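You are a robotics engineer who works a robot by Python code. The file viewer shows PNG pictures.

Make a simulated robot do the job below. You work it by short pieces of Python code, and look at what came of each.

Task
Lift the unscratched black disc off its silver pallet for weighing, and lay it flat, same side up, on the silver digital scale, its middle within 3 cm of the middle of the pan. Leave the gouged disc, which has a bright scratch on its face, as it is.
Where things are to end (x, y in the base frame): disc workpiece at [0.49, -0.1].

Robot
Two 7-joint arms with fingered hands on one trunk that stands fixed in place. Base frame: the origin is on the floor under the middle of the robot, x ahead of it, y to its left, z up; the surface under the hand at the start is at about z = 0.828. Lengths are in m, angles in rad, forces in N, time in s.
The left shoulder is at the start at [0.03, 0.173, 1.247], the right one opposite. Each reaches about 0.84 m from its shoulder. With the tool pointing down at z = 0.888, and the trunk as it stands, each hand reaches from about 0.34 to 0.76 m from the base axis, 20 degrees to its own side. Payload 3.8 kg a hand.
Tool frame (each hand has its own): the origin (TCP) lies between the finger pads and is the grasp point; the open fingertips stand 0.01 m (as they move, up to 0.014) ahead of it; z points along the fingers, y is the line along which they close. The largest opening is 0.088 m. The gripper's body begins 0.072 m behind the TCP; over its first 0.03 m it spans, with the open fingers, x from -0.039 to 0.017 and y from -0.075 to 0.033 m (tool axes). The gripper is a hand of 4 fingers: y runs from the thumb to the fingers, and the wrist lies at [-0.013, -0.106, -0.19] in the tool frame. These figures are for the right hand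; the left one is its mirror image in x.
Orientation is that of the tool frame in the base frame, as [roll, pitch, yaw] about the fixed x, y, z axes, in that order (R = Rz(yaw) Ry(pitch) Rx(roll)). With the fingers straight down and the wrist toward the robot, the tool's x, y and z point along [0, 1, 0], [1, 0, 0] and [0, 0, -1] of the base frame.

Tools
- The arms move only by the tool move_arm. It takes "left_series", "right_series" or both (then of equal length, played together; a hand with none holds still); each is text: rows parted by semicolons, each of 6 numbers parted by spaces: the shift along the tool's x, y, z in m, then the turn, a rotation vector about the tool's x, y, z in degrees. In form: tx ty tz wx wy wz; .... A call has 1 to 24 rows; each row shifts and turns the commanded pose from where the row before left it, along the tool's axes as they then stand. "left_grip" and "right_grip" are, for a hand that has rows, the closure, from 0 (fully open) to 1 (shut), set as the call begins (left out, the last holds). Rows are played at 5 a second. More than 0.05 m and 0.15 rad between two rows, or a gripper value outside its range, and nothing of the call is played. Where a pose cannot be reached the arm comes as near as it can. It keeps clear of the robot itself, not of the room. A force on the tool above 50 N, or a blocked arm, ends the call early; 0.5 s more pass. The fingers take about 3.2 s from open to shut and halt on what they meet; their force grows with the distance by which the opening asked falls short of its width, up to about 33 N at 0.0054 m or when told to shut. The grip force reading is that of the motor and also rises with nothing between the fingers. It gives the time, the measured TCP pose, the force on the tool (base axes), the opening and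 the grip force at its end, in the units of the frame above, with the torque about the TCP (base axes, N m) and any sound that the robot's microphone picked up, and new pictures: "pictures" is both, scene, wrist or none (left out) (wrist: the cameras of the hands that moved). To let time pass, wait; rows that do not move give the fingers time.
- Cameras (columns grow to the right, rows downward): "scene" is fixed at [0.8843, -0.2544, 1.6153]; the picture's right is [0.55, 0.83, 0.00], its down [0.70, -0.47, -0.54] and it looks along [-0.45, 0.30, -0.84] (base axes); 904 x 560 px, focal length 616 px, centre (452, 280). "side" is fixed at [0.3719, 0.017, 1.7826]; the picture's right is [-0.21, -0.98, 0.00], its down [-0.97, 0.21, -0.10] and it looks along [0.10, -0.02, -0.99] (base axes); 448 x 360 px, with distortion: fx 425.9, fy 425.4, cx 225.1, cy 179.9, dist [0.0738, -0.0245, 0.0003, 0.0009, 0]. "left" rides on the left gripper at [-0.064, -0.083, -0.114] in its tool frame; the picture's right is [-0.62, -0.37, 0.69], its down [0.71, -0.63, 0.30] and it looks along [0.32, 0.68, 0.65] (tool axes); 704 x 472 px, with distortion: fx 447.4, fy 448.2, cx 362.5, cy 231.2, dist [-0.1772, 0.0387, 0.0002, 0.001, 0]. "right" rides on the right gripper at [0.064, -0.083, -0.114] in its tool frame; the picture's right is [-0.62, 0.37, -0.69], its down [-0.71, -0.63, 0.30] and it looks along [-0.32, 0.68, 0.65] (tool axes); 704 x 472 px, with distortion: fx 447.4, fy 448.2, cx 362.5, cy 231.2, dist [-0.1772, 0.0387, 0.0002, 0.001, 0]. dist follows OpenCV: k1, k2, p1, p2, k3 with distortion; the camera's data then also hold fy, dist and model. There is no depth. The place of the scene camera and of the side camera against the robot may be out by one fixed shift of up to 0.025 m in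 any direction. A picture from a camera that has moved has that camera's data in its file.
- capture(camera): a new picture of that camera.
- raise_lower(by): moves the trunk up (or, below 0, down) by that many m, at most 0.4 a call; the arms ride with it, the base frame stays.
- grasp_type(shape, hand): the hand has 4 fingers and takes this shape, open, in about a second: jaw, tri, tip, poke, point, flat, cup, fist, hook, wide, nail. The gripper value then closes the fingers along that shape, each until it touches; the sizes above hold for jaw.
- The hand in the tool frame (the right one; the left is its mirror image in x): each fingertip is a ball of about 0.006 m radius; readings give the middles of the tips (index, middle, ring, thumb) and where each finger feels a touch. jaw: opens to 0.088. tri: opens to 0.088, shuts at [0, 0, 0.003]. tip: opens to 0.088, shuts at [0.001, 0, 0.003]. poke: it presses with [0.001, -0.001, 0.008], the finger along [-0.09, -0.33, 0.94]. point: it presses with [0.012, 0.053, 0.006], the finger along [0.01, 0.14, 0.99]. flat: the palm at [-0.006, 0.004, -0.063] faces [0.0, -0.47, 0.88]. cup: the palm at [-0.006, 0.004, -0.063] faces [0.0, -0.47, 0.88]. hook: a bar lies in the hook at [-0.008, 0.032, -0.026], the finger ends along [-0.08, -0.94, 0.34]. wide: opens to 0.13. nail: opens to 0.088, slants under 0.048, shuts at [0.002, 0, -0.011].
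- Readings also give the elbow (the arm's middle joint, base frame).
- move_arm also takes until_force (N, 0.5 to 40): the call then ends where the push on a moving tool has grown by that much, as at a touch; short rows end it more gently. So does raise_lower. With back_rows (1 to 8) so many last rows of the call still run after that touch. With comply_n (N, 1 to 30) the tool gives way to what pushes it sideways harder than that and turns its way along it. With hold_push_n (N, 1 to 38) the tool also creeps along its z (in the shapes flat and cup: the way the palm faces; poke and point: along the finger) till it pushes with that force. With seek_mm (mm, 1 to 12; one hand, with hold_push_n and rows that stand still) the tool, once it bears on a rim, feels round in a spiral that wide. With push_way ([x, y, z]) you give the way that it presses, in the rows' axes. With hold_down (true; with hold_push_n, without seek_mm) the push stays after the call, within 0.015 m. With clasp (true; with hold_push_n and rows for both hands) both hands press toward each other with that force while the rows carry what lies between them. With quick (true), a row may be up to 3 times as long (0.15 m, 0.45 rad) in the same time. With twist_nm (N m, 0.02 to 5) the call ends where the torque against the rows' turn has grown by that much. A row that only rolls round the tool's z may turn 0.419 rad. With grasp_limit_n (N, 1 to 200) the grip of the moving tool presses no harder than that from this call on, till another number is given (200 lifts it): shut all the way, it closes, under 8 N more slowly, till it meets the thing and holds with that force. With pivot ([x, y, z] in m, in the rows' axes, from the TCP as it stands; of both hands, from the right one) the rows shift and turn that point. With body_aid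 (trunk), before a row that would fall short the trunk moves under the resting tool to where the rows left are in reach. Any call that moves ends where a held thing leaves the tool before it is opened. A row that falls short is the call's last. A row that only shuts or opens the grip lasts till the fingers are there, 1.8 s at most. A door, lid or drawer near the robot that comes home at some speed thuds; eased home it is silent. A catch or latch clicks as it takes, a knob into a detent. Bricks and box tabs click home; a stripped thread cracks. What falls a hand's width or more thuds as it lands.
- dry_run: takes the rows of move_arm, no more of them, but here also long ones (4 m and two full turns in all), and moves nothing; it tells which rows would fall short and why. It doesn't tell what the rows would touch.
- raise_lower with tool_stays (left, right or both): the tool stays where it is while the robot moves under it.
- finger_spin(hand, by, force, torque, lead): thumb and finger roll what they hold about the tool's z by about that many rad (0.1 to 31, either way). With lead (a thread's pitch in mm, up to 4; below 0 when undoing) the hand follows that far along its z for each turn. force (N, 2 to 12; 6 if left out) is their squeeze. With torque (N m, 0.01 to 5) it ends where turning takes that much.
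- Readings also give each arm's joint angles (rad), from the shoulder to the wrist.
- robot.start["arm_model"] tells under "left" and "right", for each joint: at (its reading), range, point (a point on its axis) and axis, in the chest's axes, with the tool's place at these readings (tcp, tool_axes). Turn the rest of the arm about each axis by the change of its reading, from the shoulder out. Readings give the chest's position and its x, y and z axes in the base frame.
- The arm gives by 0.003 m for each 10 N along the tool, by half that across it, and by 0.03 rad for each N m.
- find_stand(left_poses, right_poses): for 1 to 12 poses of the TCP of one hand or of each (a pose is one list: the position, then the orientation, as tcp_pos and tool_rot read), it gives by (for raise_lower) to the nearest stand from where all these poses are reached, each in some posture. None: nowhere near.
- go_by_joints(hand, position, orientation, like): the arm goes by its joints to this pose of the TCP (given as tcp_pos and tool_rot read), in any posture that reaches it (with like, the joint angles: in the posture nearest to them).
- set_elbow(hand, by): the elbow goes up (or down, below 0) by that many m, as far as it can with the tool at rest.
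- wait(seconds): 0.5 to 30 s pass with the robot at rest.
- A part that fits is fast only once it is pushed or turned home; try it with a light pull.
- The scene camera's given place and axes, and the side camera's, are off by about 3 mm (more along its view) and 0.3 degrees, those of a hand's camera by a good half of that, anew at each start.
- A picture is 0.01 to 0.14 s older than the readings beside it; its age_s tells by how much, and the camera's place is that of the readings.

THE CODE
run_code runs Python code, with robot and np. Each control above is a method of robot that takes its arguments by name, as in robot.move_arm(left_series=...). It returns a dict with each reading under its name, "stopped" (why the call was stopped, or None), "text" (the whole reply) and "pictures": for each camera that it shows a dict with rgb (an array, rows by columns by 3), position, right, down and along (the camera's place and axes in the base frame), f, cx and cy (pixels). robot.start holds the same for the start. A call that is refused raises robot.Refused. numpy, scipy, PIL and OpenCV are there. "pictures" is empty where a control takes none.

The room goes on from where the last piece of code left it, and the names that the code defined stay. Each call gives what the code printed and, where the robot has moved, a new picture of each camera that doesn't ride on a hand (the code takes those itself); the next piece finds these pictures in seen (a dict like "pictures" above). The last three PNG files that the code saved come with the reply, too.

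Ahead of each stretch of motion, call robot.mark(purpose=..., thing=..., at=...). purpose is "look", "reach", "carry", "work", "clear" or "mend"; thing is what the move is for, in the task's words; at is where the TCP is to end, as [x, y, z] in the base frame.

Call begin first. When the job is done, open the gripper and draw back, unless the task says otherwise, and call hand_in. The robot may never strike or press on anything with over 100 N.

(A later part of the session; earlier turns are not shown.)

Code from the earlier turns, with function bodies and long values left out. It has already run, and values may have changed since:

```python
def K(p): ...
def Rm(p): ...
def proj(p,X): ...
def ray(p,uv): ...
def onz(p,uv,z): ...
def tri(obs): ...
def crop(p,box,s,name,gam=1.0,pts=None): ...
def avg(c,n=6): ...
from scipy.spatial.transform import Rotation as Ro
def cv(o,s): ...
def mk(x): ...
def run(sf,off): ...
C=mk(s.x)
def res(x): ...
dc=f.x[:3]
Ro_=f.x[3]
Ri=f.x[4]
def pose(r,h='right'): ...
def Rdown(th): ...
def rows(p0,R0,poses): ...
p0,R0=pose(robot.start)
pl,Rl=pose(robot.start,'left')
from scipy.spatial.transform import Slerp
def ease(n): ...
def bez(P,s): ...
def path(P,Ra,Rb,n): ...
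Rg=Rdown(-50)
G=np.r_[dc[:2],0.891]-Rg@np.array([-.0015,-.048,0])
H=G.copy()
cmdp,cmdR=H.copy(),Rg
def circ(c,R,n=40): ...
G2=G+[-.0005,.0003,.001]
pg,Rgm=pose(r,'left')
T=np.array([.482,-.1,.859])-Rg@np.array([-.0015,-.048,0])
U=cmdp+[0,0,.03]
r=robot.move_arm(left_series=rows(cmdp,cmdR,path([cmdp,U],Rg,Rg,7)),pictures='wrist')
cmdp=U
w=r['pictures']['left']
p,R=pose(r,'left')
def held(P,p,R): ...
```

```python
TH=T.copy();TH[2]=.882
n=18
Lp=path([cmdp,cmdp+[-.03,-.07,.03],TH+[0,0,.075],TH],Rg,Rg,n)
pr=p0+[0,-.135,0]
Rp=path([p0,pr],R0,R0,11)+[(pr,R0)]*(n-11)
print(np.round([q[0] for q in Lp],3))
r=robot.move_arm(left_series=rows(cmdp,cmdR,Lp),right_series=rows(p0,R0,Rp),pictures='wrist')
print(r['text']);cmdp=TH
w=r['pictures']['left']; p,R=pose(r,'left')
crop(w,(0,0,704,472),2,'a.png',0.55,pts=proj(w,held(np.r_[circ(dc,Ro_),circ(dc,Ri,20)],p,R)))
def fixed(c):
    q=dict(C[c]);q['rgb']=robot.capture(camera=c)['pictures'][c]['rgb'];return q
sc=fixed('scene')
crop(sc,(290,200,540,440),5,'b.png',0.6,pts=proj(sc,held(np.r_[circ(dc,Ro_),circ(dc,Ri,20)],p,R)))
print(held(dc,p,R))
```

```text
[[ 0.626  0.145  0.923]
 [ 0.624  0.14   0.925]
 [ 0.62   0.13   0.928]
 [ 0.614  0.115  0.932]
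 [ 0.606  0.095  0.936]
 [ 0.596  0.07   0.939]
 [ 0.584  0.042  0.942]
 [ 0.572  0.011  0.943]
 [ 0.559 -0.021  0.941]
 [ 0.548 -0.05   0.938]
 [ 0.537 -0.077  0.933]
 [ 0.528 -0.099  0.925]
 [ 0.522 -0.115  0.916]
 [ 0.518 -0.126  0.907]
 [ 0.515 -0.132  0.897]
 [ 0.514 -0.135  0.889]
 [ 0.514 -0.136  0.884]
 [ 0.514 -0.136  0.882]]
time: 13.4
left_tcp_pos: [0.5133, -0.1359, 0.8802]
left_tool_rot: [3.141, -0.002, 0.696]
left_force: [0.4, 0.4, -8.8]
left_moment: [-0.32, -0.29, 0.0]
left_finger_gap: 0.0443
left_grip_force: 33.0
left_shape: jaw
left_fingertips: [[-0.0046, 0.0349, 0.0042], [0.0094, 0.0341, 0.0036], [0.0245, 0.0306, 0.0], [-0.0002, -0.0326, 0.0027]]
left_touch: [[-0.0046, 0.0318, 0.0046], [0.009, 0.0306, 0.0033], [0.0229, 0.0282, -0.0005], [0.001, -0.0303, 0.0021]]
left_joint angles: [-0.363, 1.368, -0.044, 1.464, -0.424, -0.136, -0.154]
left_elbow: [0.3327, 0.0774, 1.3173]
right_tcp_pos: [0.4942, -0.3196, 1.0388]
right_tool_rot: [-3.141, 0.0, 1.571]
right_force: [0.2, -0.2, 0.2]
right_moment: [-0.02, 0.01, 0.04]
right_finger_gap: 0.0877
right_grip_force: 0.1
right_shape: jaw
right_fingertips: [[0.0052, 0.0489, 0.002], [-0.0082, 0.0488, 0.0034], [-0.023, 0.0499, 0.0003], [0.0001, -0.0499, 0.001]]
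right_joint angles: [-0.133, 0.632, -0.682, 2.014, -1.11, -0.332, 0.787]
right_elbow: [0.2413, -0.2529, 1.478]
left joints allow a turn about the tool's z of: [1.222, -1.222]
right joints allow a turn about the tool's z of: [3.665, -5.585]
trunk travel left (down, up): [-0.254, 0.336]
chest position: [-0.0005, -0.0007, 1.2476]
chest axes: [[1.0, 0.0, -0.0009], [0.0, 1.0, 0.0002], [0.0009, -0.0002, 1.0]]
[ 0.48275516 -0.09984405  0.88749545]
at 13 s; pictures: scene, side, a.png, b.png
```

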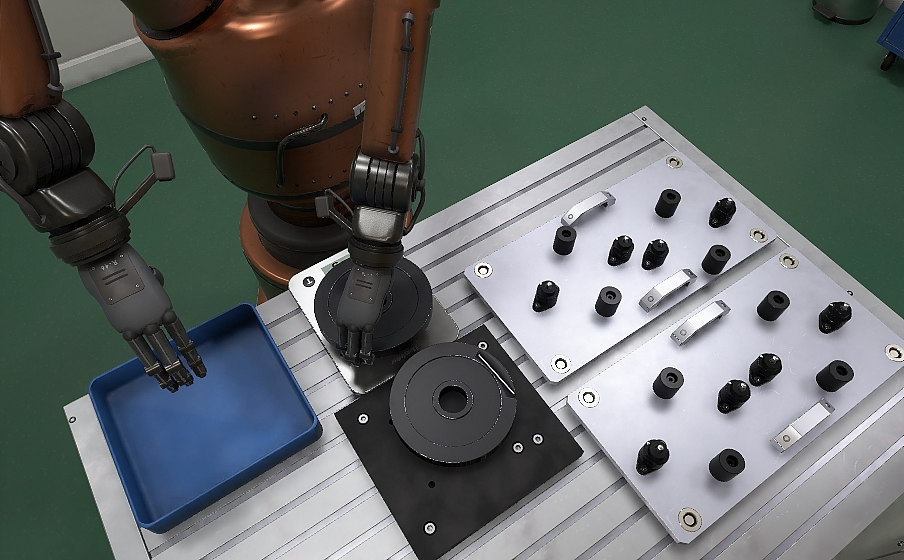

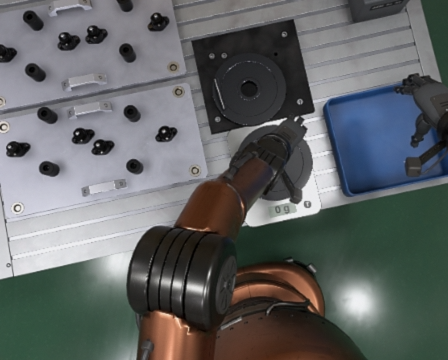

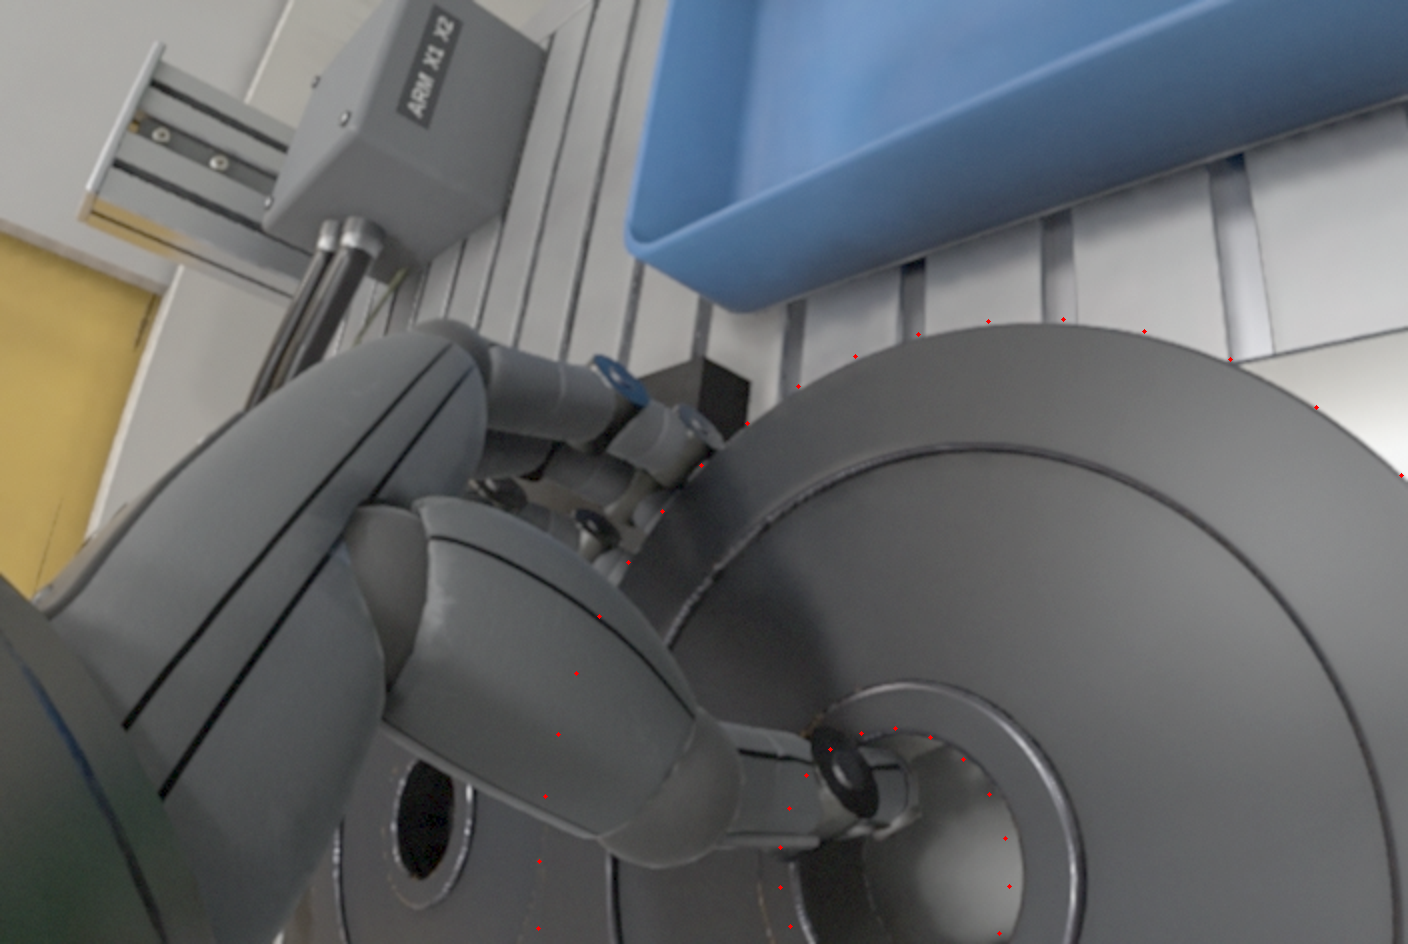

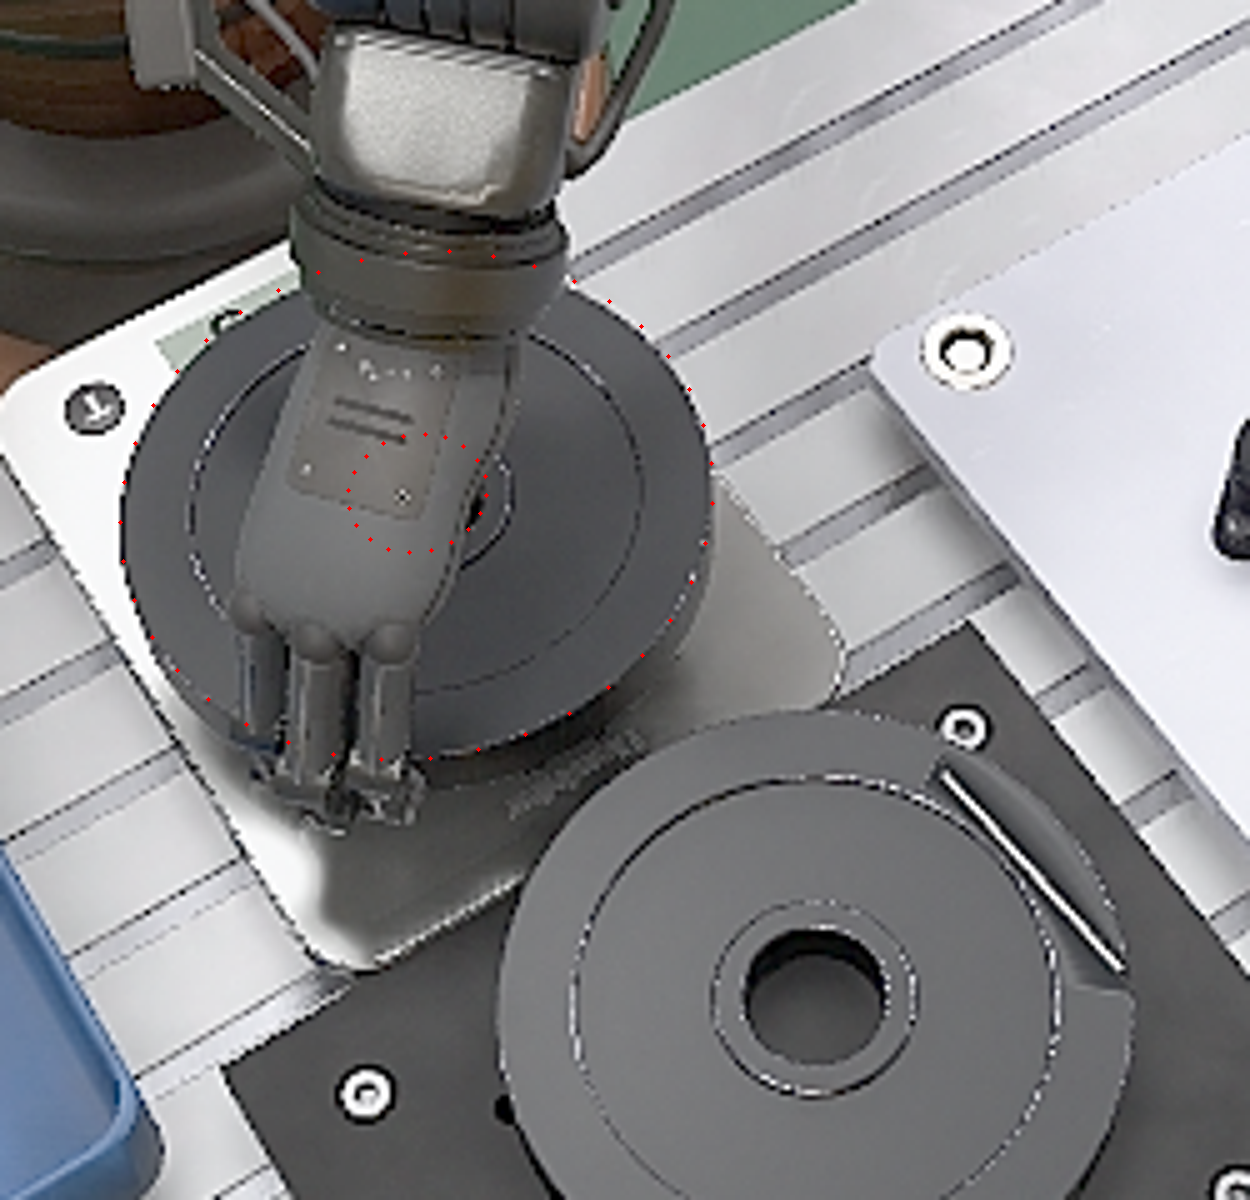

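```python
zs=[.877,.872,.868,.865,.863,.8615,.860,.859,.858,.857,.856]
r=robot.move_arm(left_series=rows(cmdp,cmdR,[(np.r_[TH[:2],z],Rg) for z in zs]),until_force=8,pictures='wrist')
print(r['text'])
w=r['pictures']['left']; p,R=pose(r,'left')
crop(w,(0,0,704,472),2,'a.png',0.55,pts=proj(w,held(np.r_[circ(dc,Ro_),circ(dc,Ri,20)],p,R)))
crop(fixed('side'),(190,60,340,240),5,'b.png',0.8)
```

```text
time: 15.8
left_tcp_pos: [0.5127, -0.135, 0.8575]
left_tool_rot: [-3.132, -0.001, 0.697]
left_force: [1.2, -1.2, -4.6]
left_moment: [-0.04, -0.01, 0.06]
left_finger_gap: 0.0444
left_grip_force: 33.0
left_shape: jaw
left_fingertips: [[-0.0046, 0.0349, 0.0042], [0.0094, 0.0341, 0.0036], [0.0245, 0.0306, 0.0], [-0.0002, -0.0326, 0.0027]]
left_touch: [[-0.0051, 0.0314, 0.0038], [0.0086, 0.0302, 0.0026], [0.0227, 0.0274, 0.0002], [0.0009, -0.0304, 0.0023]]
left_joint angles: [-0.347, 1.431, -0.042, 1.407, -0.429, -0.133, -0.159]
left_elbow: [0.3357, 0.0766, 1.2961]
right_tcp_pos: [0.4941, -0.3195, 1.039]
right_tool_rot: [-3.141, 0.0, 1.571]
right_force: [-0.4, -0.2, 0.1]
right_moment: [-0.01, 0.03, -0.02]
right_finger_gap: 0.0877
right_grip_force: 0.0
right_shape: jaw
right_fingertips: [[0.0052, 0.0489, 0.002], [-0.0082, 0.0488, 0.0034], [-0.023, 0.0499, 0.0003], [0.0001, -0.0499, 0.001]]
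right_joint angles: [-0.133, 0.632, -0.682, 2.014, -1.11, -0.332, 0.787]
right_elbow: [0.2446, -0.2498, 1.4819]
left joints allow a turn about the tool's z of: [1.222, -1.222]
trunk travel left (down, up): [-0.254, 0.336]
chest position: [-0.0007, -0.0008, 1.2476]
chest axes: [[1.0, 0.0, -0.0008], [0.0, 1.0, 0.0003], [0.0008, -0.0003, 1.0]]
at 16 s; pictures: scene, side, a.png, b.png
```

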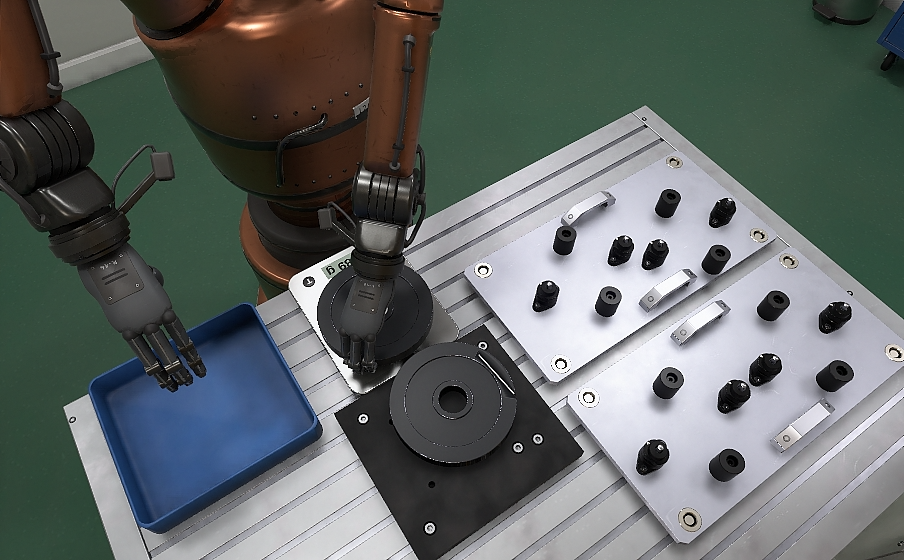

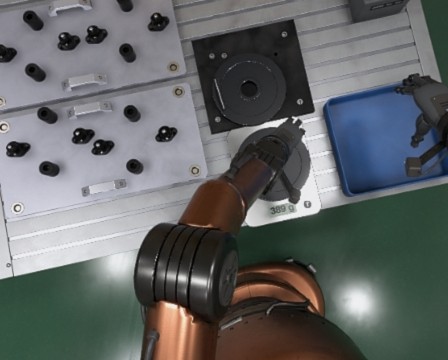

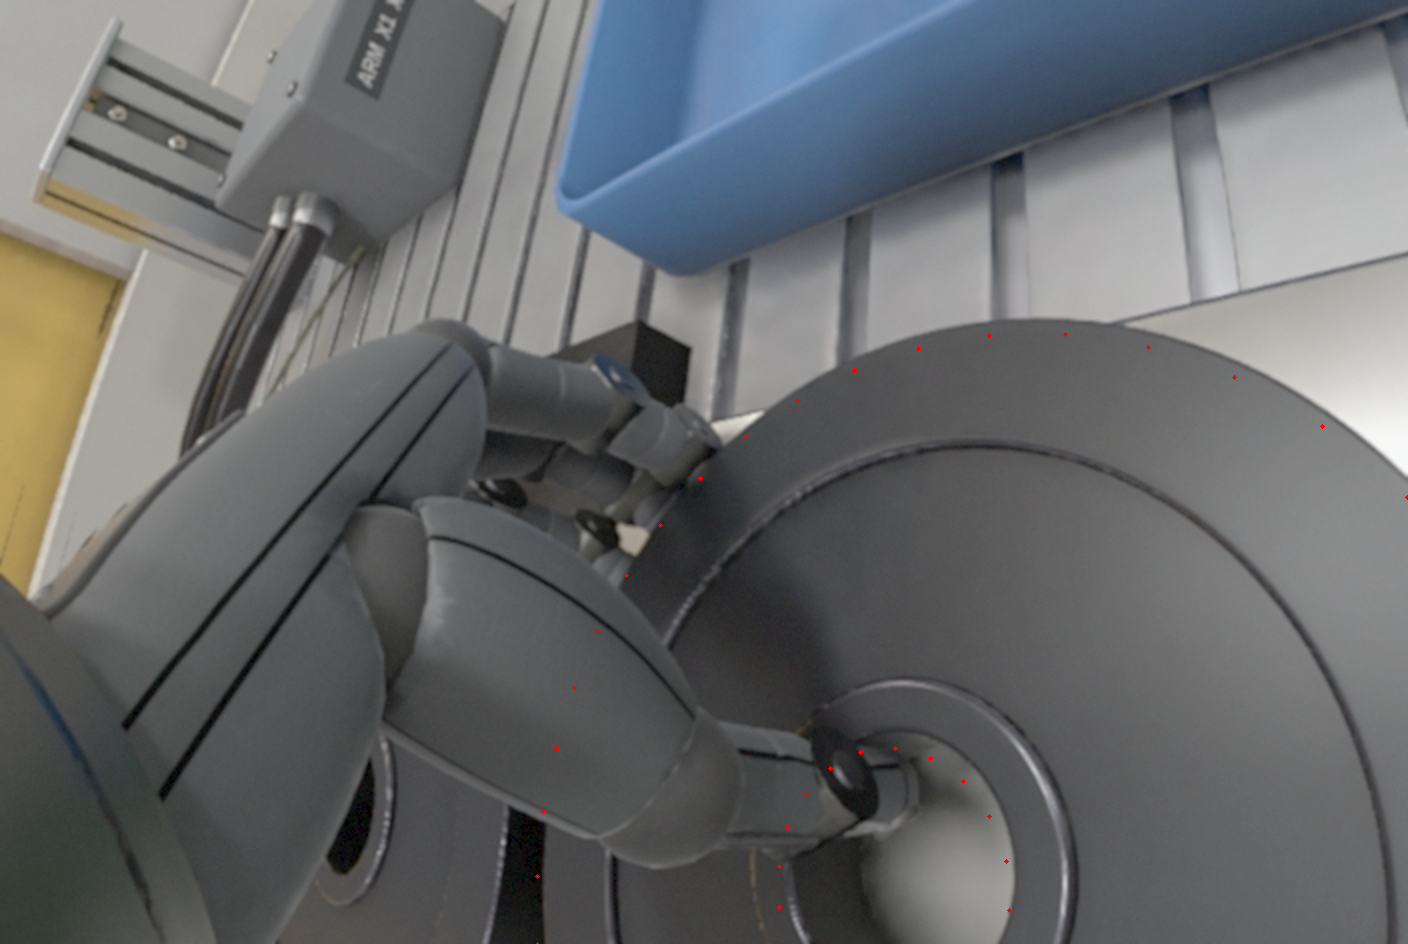

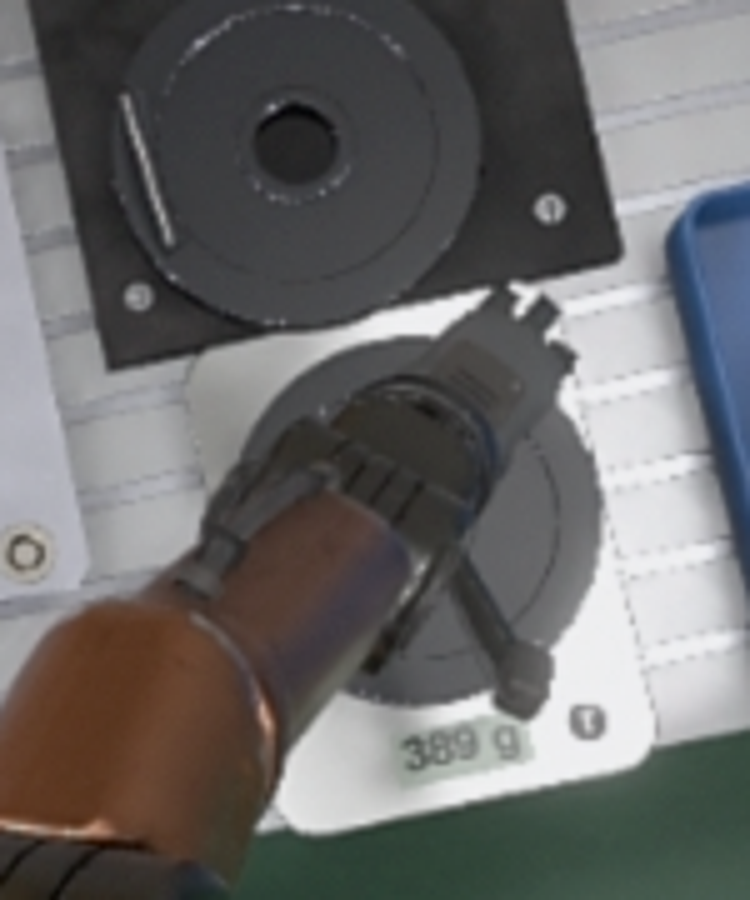

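```python
r=robot.move_arm(left_series='0 0 0.001 0 0 0; 0 0 0.0006 0 0 0')
print(r['stopped'],r['left_tcp_pos'],r['left_force'],r['left_moment'])
cmdp=np.r_[TH[:2],.8544]
E=np.array([.52,.02,1.03])
robot.mark(purpose='clear',thing='unscratched black disc',at=E.tolist())
r=robot.move_arm(left_series='0 0 0 0 0 0',left_grip=0.1,pictures='wrist')
print(r['text'])
w=r['pictures']['left']
crop(w,(0,0,704,472),2,'a.png',0.55)
crop(fixed('side'),(190,60,340,240),5,'b.png',0.8)
```

```text
None [0.5127, -0.135, 0.8571] [0.2, -0.5, -0.2] [-0.01, -0.03, 0.02]
time: 19.1
left_tcp_pos: [0.512, -0.1345, 0.8571]
left_tool_rot: [-3.118, 0.006, 0.695]
left_force: [0.0, -0.1, 0.1]
left_mean force: [0.27, 0.25, -1.58]
left_moment: [0.0, 0.02, -0.01]
left_finger_gap: 0.0795
left_grip_force: 0.1
left_shape: jaw
left_fingertips: [[-0.0057, 0.045, 0.0034], [0.0095, 0.0462, 0.003], [0.024, 0.0457, 0.0002], [-0.0001, -0.047, 0.0018]]
left_joint angles: [-0.339, 1.429, -0.03, 1.398, -0.436, -0.103, -0.161]
left_elbow: [0.3361, 0.077, 1.2931]
right_tcp_pos: [0.4937, -0.3192, 1.0393]
right_tool_rot: [3.141, 0.0, 1.571]
right_force: [-0.3, -0.1, 0.3]
right_mean force: [0.06, -0.22, -0.02]
right_moment: [0.0, -0.01, 0.04]
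right_finger_gap: 0.0877
right_grip_force: 0.0
right_shape: jaw
right_fingertips: [[0.0052, 0.0489, 0.002], [-0.0082, 0.0488, 0.0034], [-0.023, 0.0499, 0.0003], [0.0001, -0.0499, 0.001]]
right_joint angles: [-0.133, 0.632, -0.682, 2.014, -1.11, -0.332, 0.787]
right_elbow: [0.2446, -0.2498, 1.4819]
left joints allow a turn about the tool's z of: [1.222, -1.222]
trunk travel left (down, up): [-0.255, 0.335]
chest position: [-0.0004, -0.0006, 1.2473]
chest axes: [[1.0, 0.0, -0.0004], [0.0, 1.0, 0.0001], [0.0004, -0.0001, 1.0]]
at 19 s; pictures: scene, side, a.png, b.png
```

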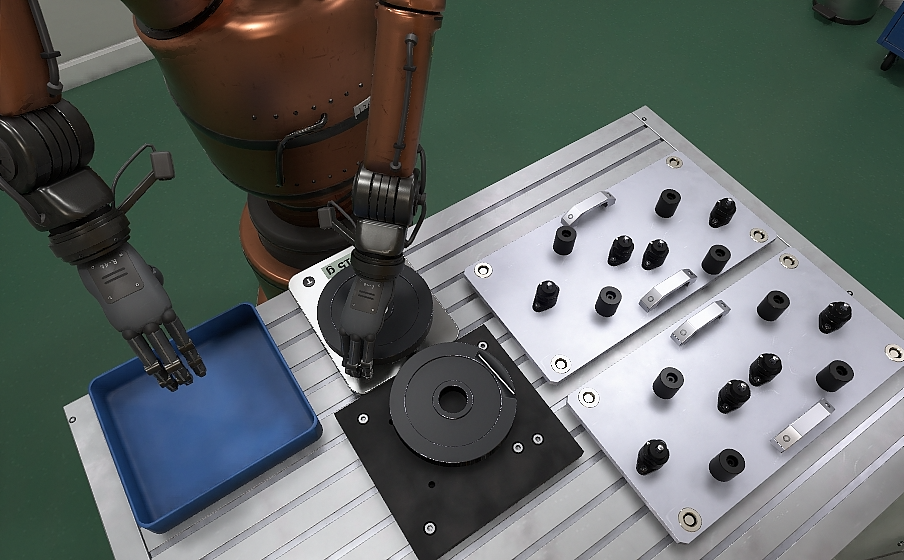

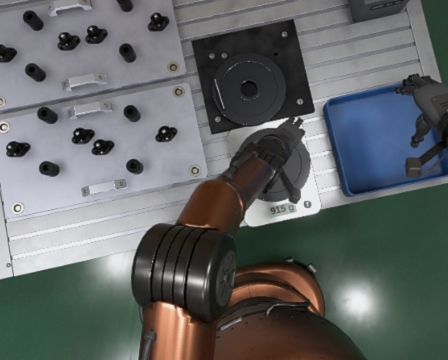

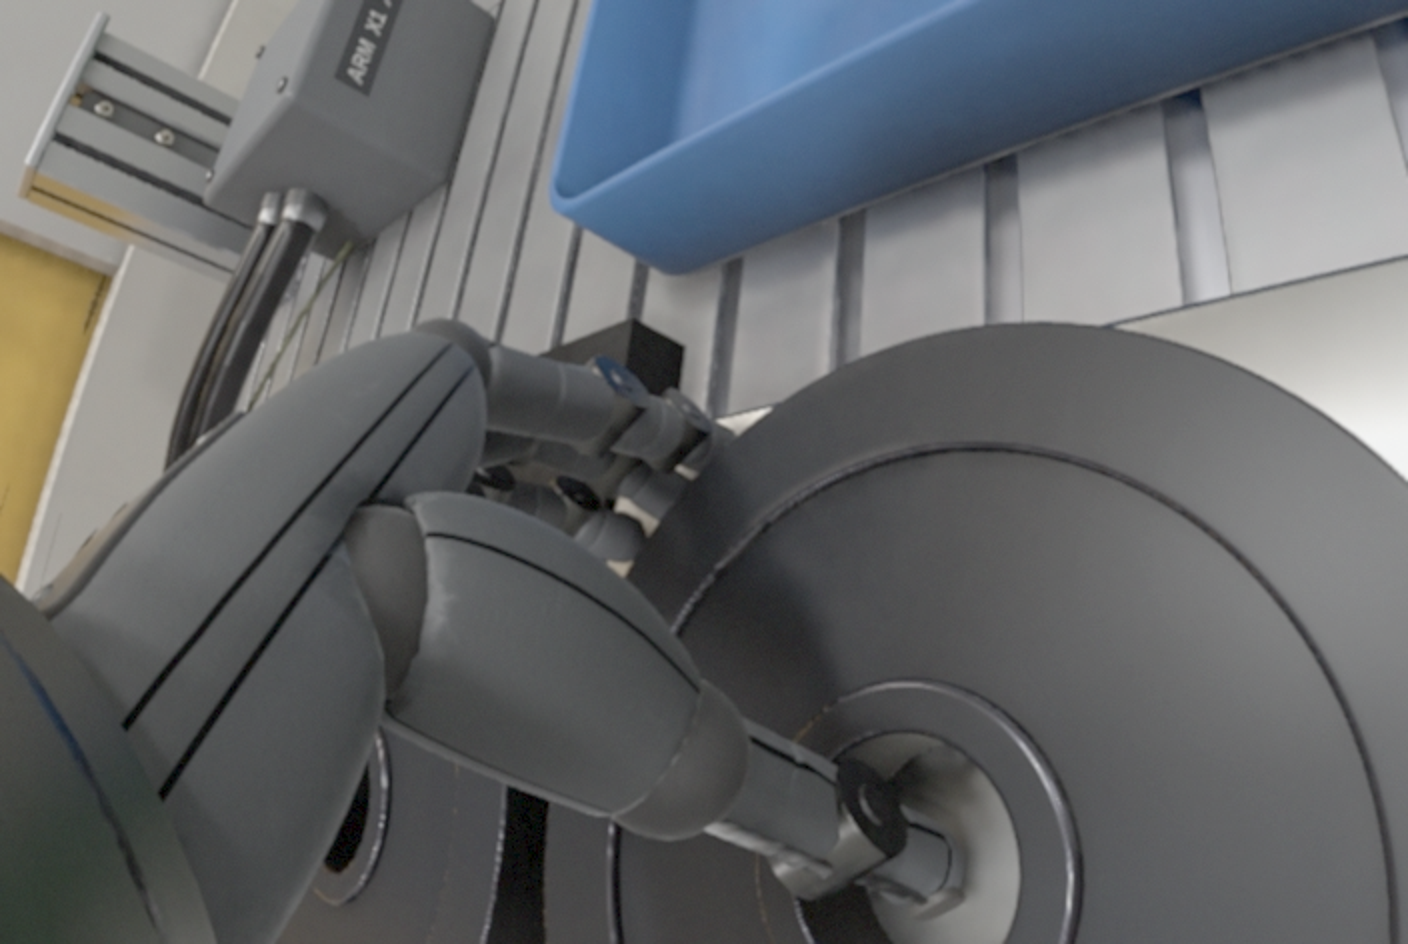

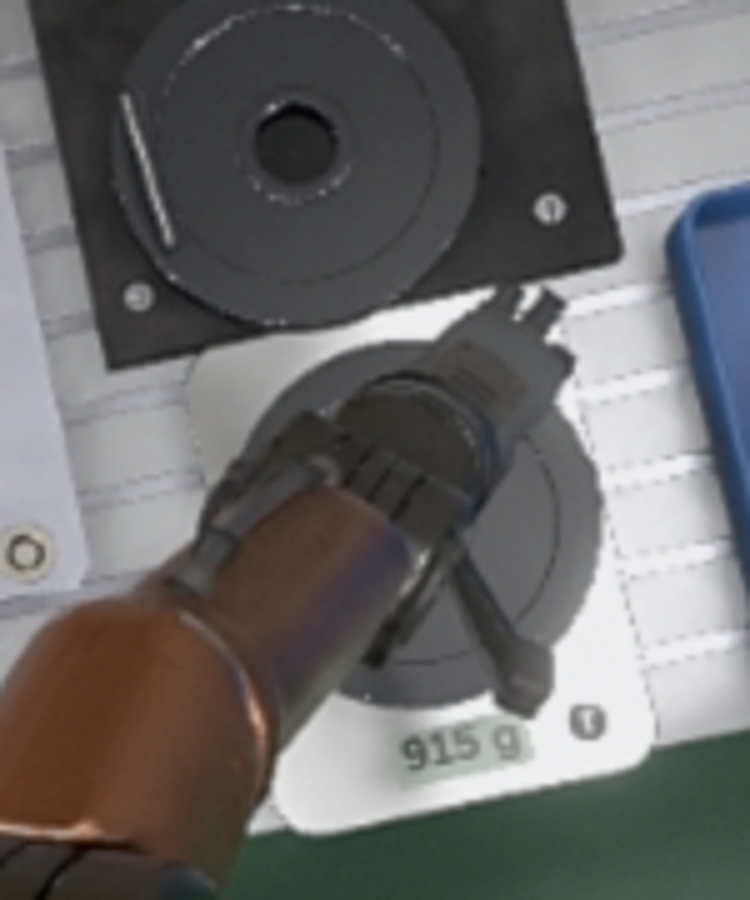

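```python
E=np.array([.52,.04,1.03])
robot.mark(purpose='clear',thing='unscratched black disc',at=E.tolist())
Lp=path([cmdp,cmdp+[0,0,.07],cmdp+[0,0,.16],E],Rg,Rg,13)
print(np.round([q[0] for q in Lp],3))
r=robot.move_arm(left_series=rows(cmdp,cmdR,Lp),left_grip=0.0)
print(r['text'])
sc=fixed('scene');sd=fixed('side')
c0=np.array([.482,-.099,.865])
P=np.r_[circ(c0,Ro_),circ(c0,Ri,20),circ([.6541,-.0844,.8639],.0175,20)]
crop(sc,(280,220,540,480),4,'a.png',0.6,pts=proj(sc,P))
crop(sd,(190,20,340,240),5,'b.png',0.8,pts=proj(sd,P))
```

```text
[[ 0.514 -0.136  0.858]
 [ 0.514 -0.136  0.868]
 [ 0.514 -0.135  0.884]
 [ 0.514 -0.134  0.904]
 [ 0.514 -0.129  0.927]
 [ 0.515 -0.121  0.951]
 [ 0.515 -0.105  0.974]
 [ 0.516 -0.083  0.994]
 [ 0.517 -0.054  1.009]
 [ 0.518 -0.022  1.02 ]
 [ 0.519  0.008  1.026]
 [ 0.52   0.031  1.029]
 [ 0.52   0.04   1.03 ]]
time: 22.6
left_tcp_pos: [0.5198, 0.0385, 1.0299]
left_tool_rot: [3.14, 0.001, 0.703]
left_force: [-0.2, 0.0, -0.3]
left_moment: [0.03, 0.02, 0.01]
left_finger_gap: 0.0829
left_grip_force: 0.1
left_shape: jaw
left_fingertips: [[-0.0049, 0.0492, 0.0013], [0.0101, 0.0491, 0.0034], [0.0227, 0.0494, 0.0002], [0.0, -0.0502, 0.0013]]
left_joint angles: [0.155, 0.82, 0.302, 1.836, -0.576, 0.117, -0.372]
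left_elbow: [0.2894, 0.2699, 1.4188]
right_tcp_pos: [0.4932, -0.3206, 1.039]
right_tool_rot: [3.141, 0.0, 1.571]
right_force: [0.8, -0.8, 0.3]
right_moment: [0.0, 0.02, 0.0]
right_finger_gap: 0.0877
right_grip_force: 0.1
right_shape: jaw
right_fingertips: [[0.0052, 0.0489, 0.002], [-0.0082, 0.0488, 0.0034], [-0.023, 0.0499, 0.0003], [0.0001, -0.0499, 0.001]]
right_joint angles: [-0.133, 0.632, -0.682, 2.014, -1.11, -0.332, 0.787]
right_elbow: [0.2446, -0.2498, 1.4819]
left joints allow a turn about the tool's z of: [2.793, -3.84]
trunk travel left (down, up): [-0.255, 0.335]
chest position: [-0.0004, -0.0005, 1.2473]
chest axes: [[1.0, 0.0, -0.0003], [0.0, 1.0, 0.0], [0.0003, 0.0, 1.0]]
at 23 s; pictures: scene, side, a.png, b.png
```

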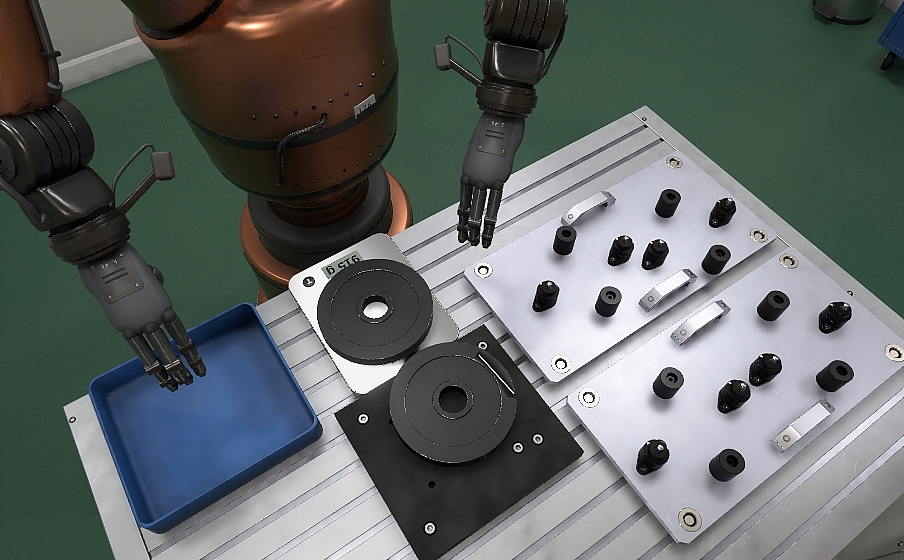

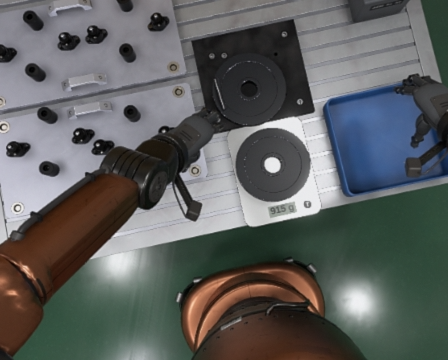

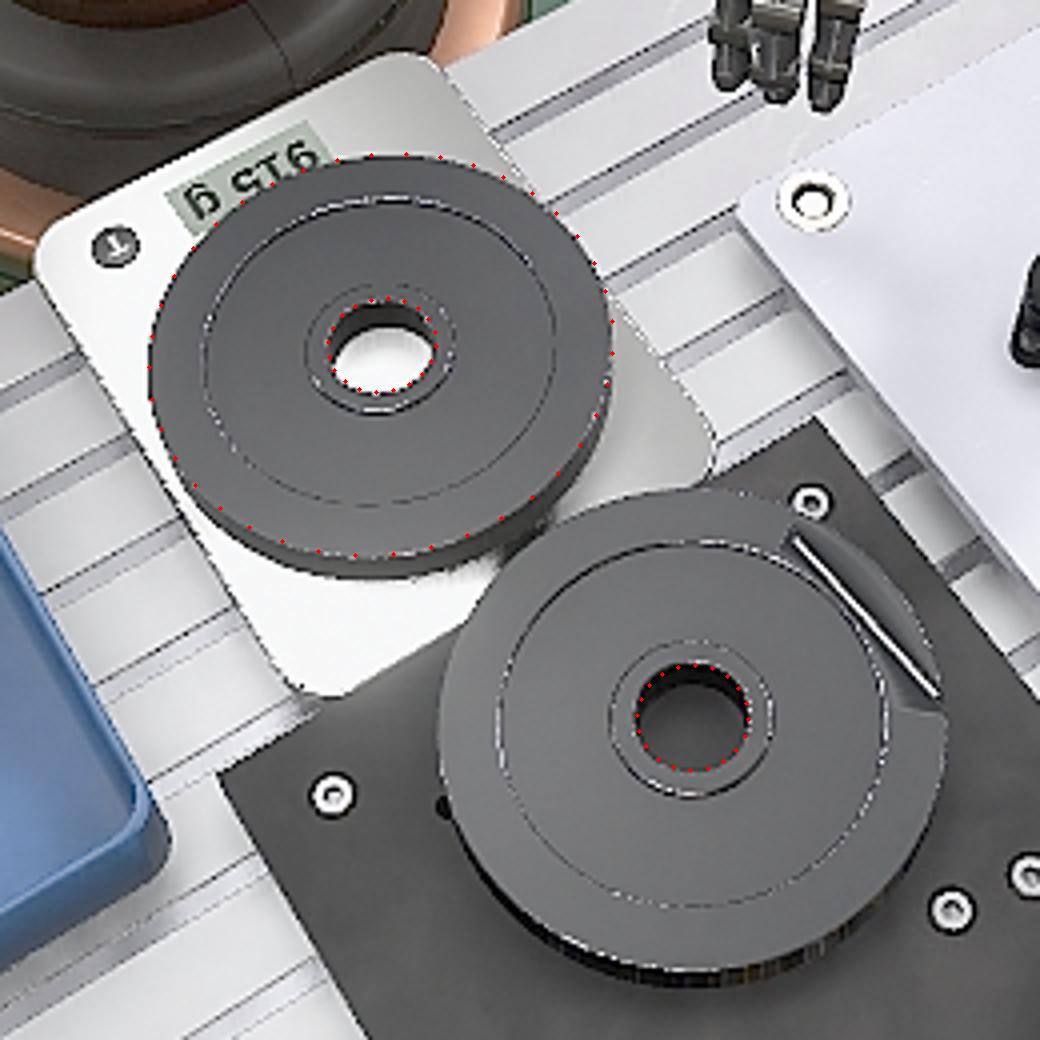

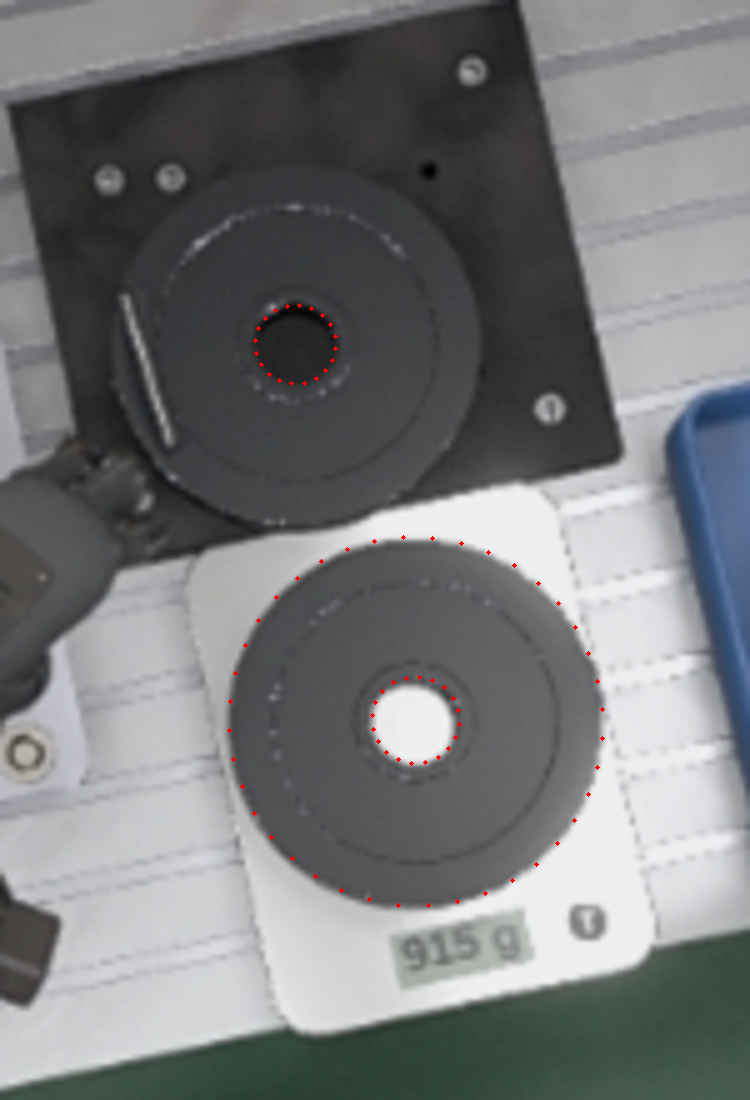

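Request:
hand_in()

```text
Handed in.
```

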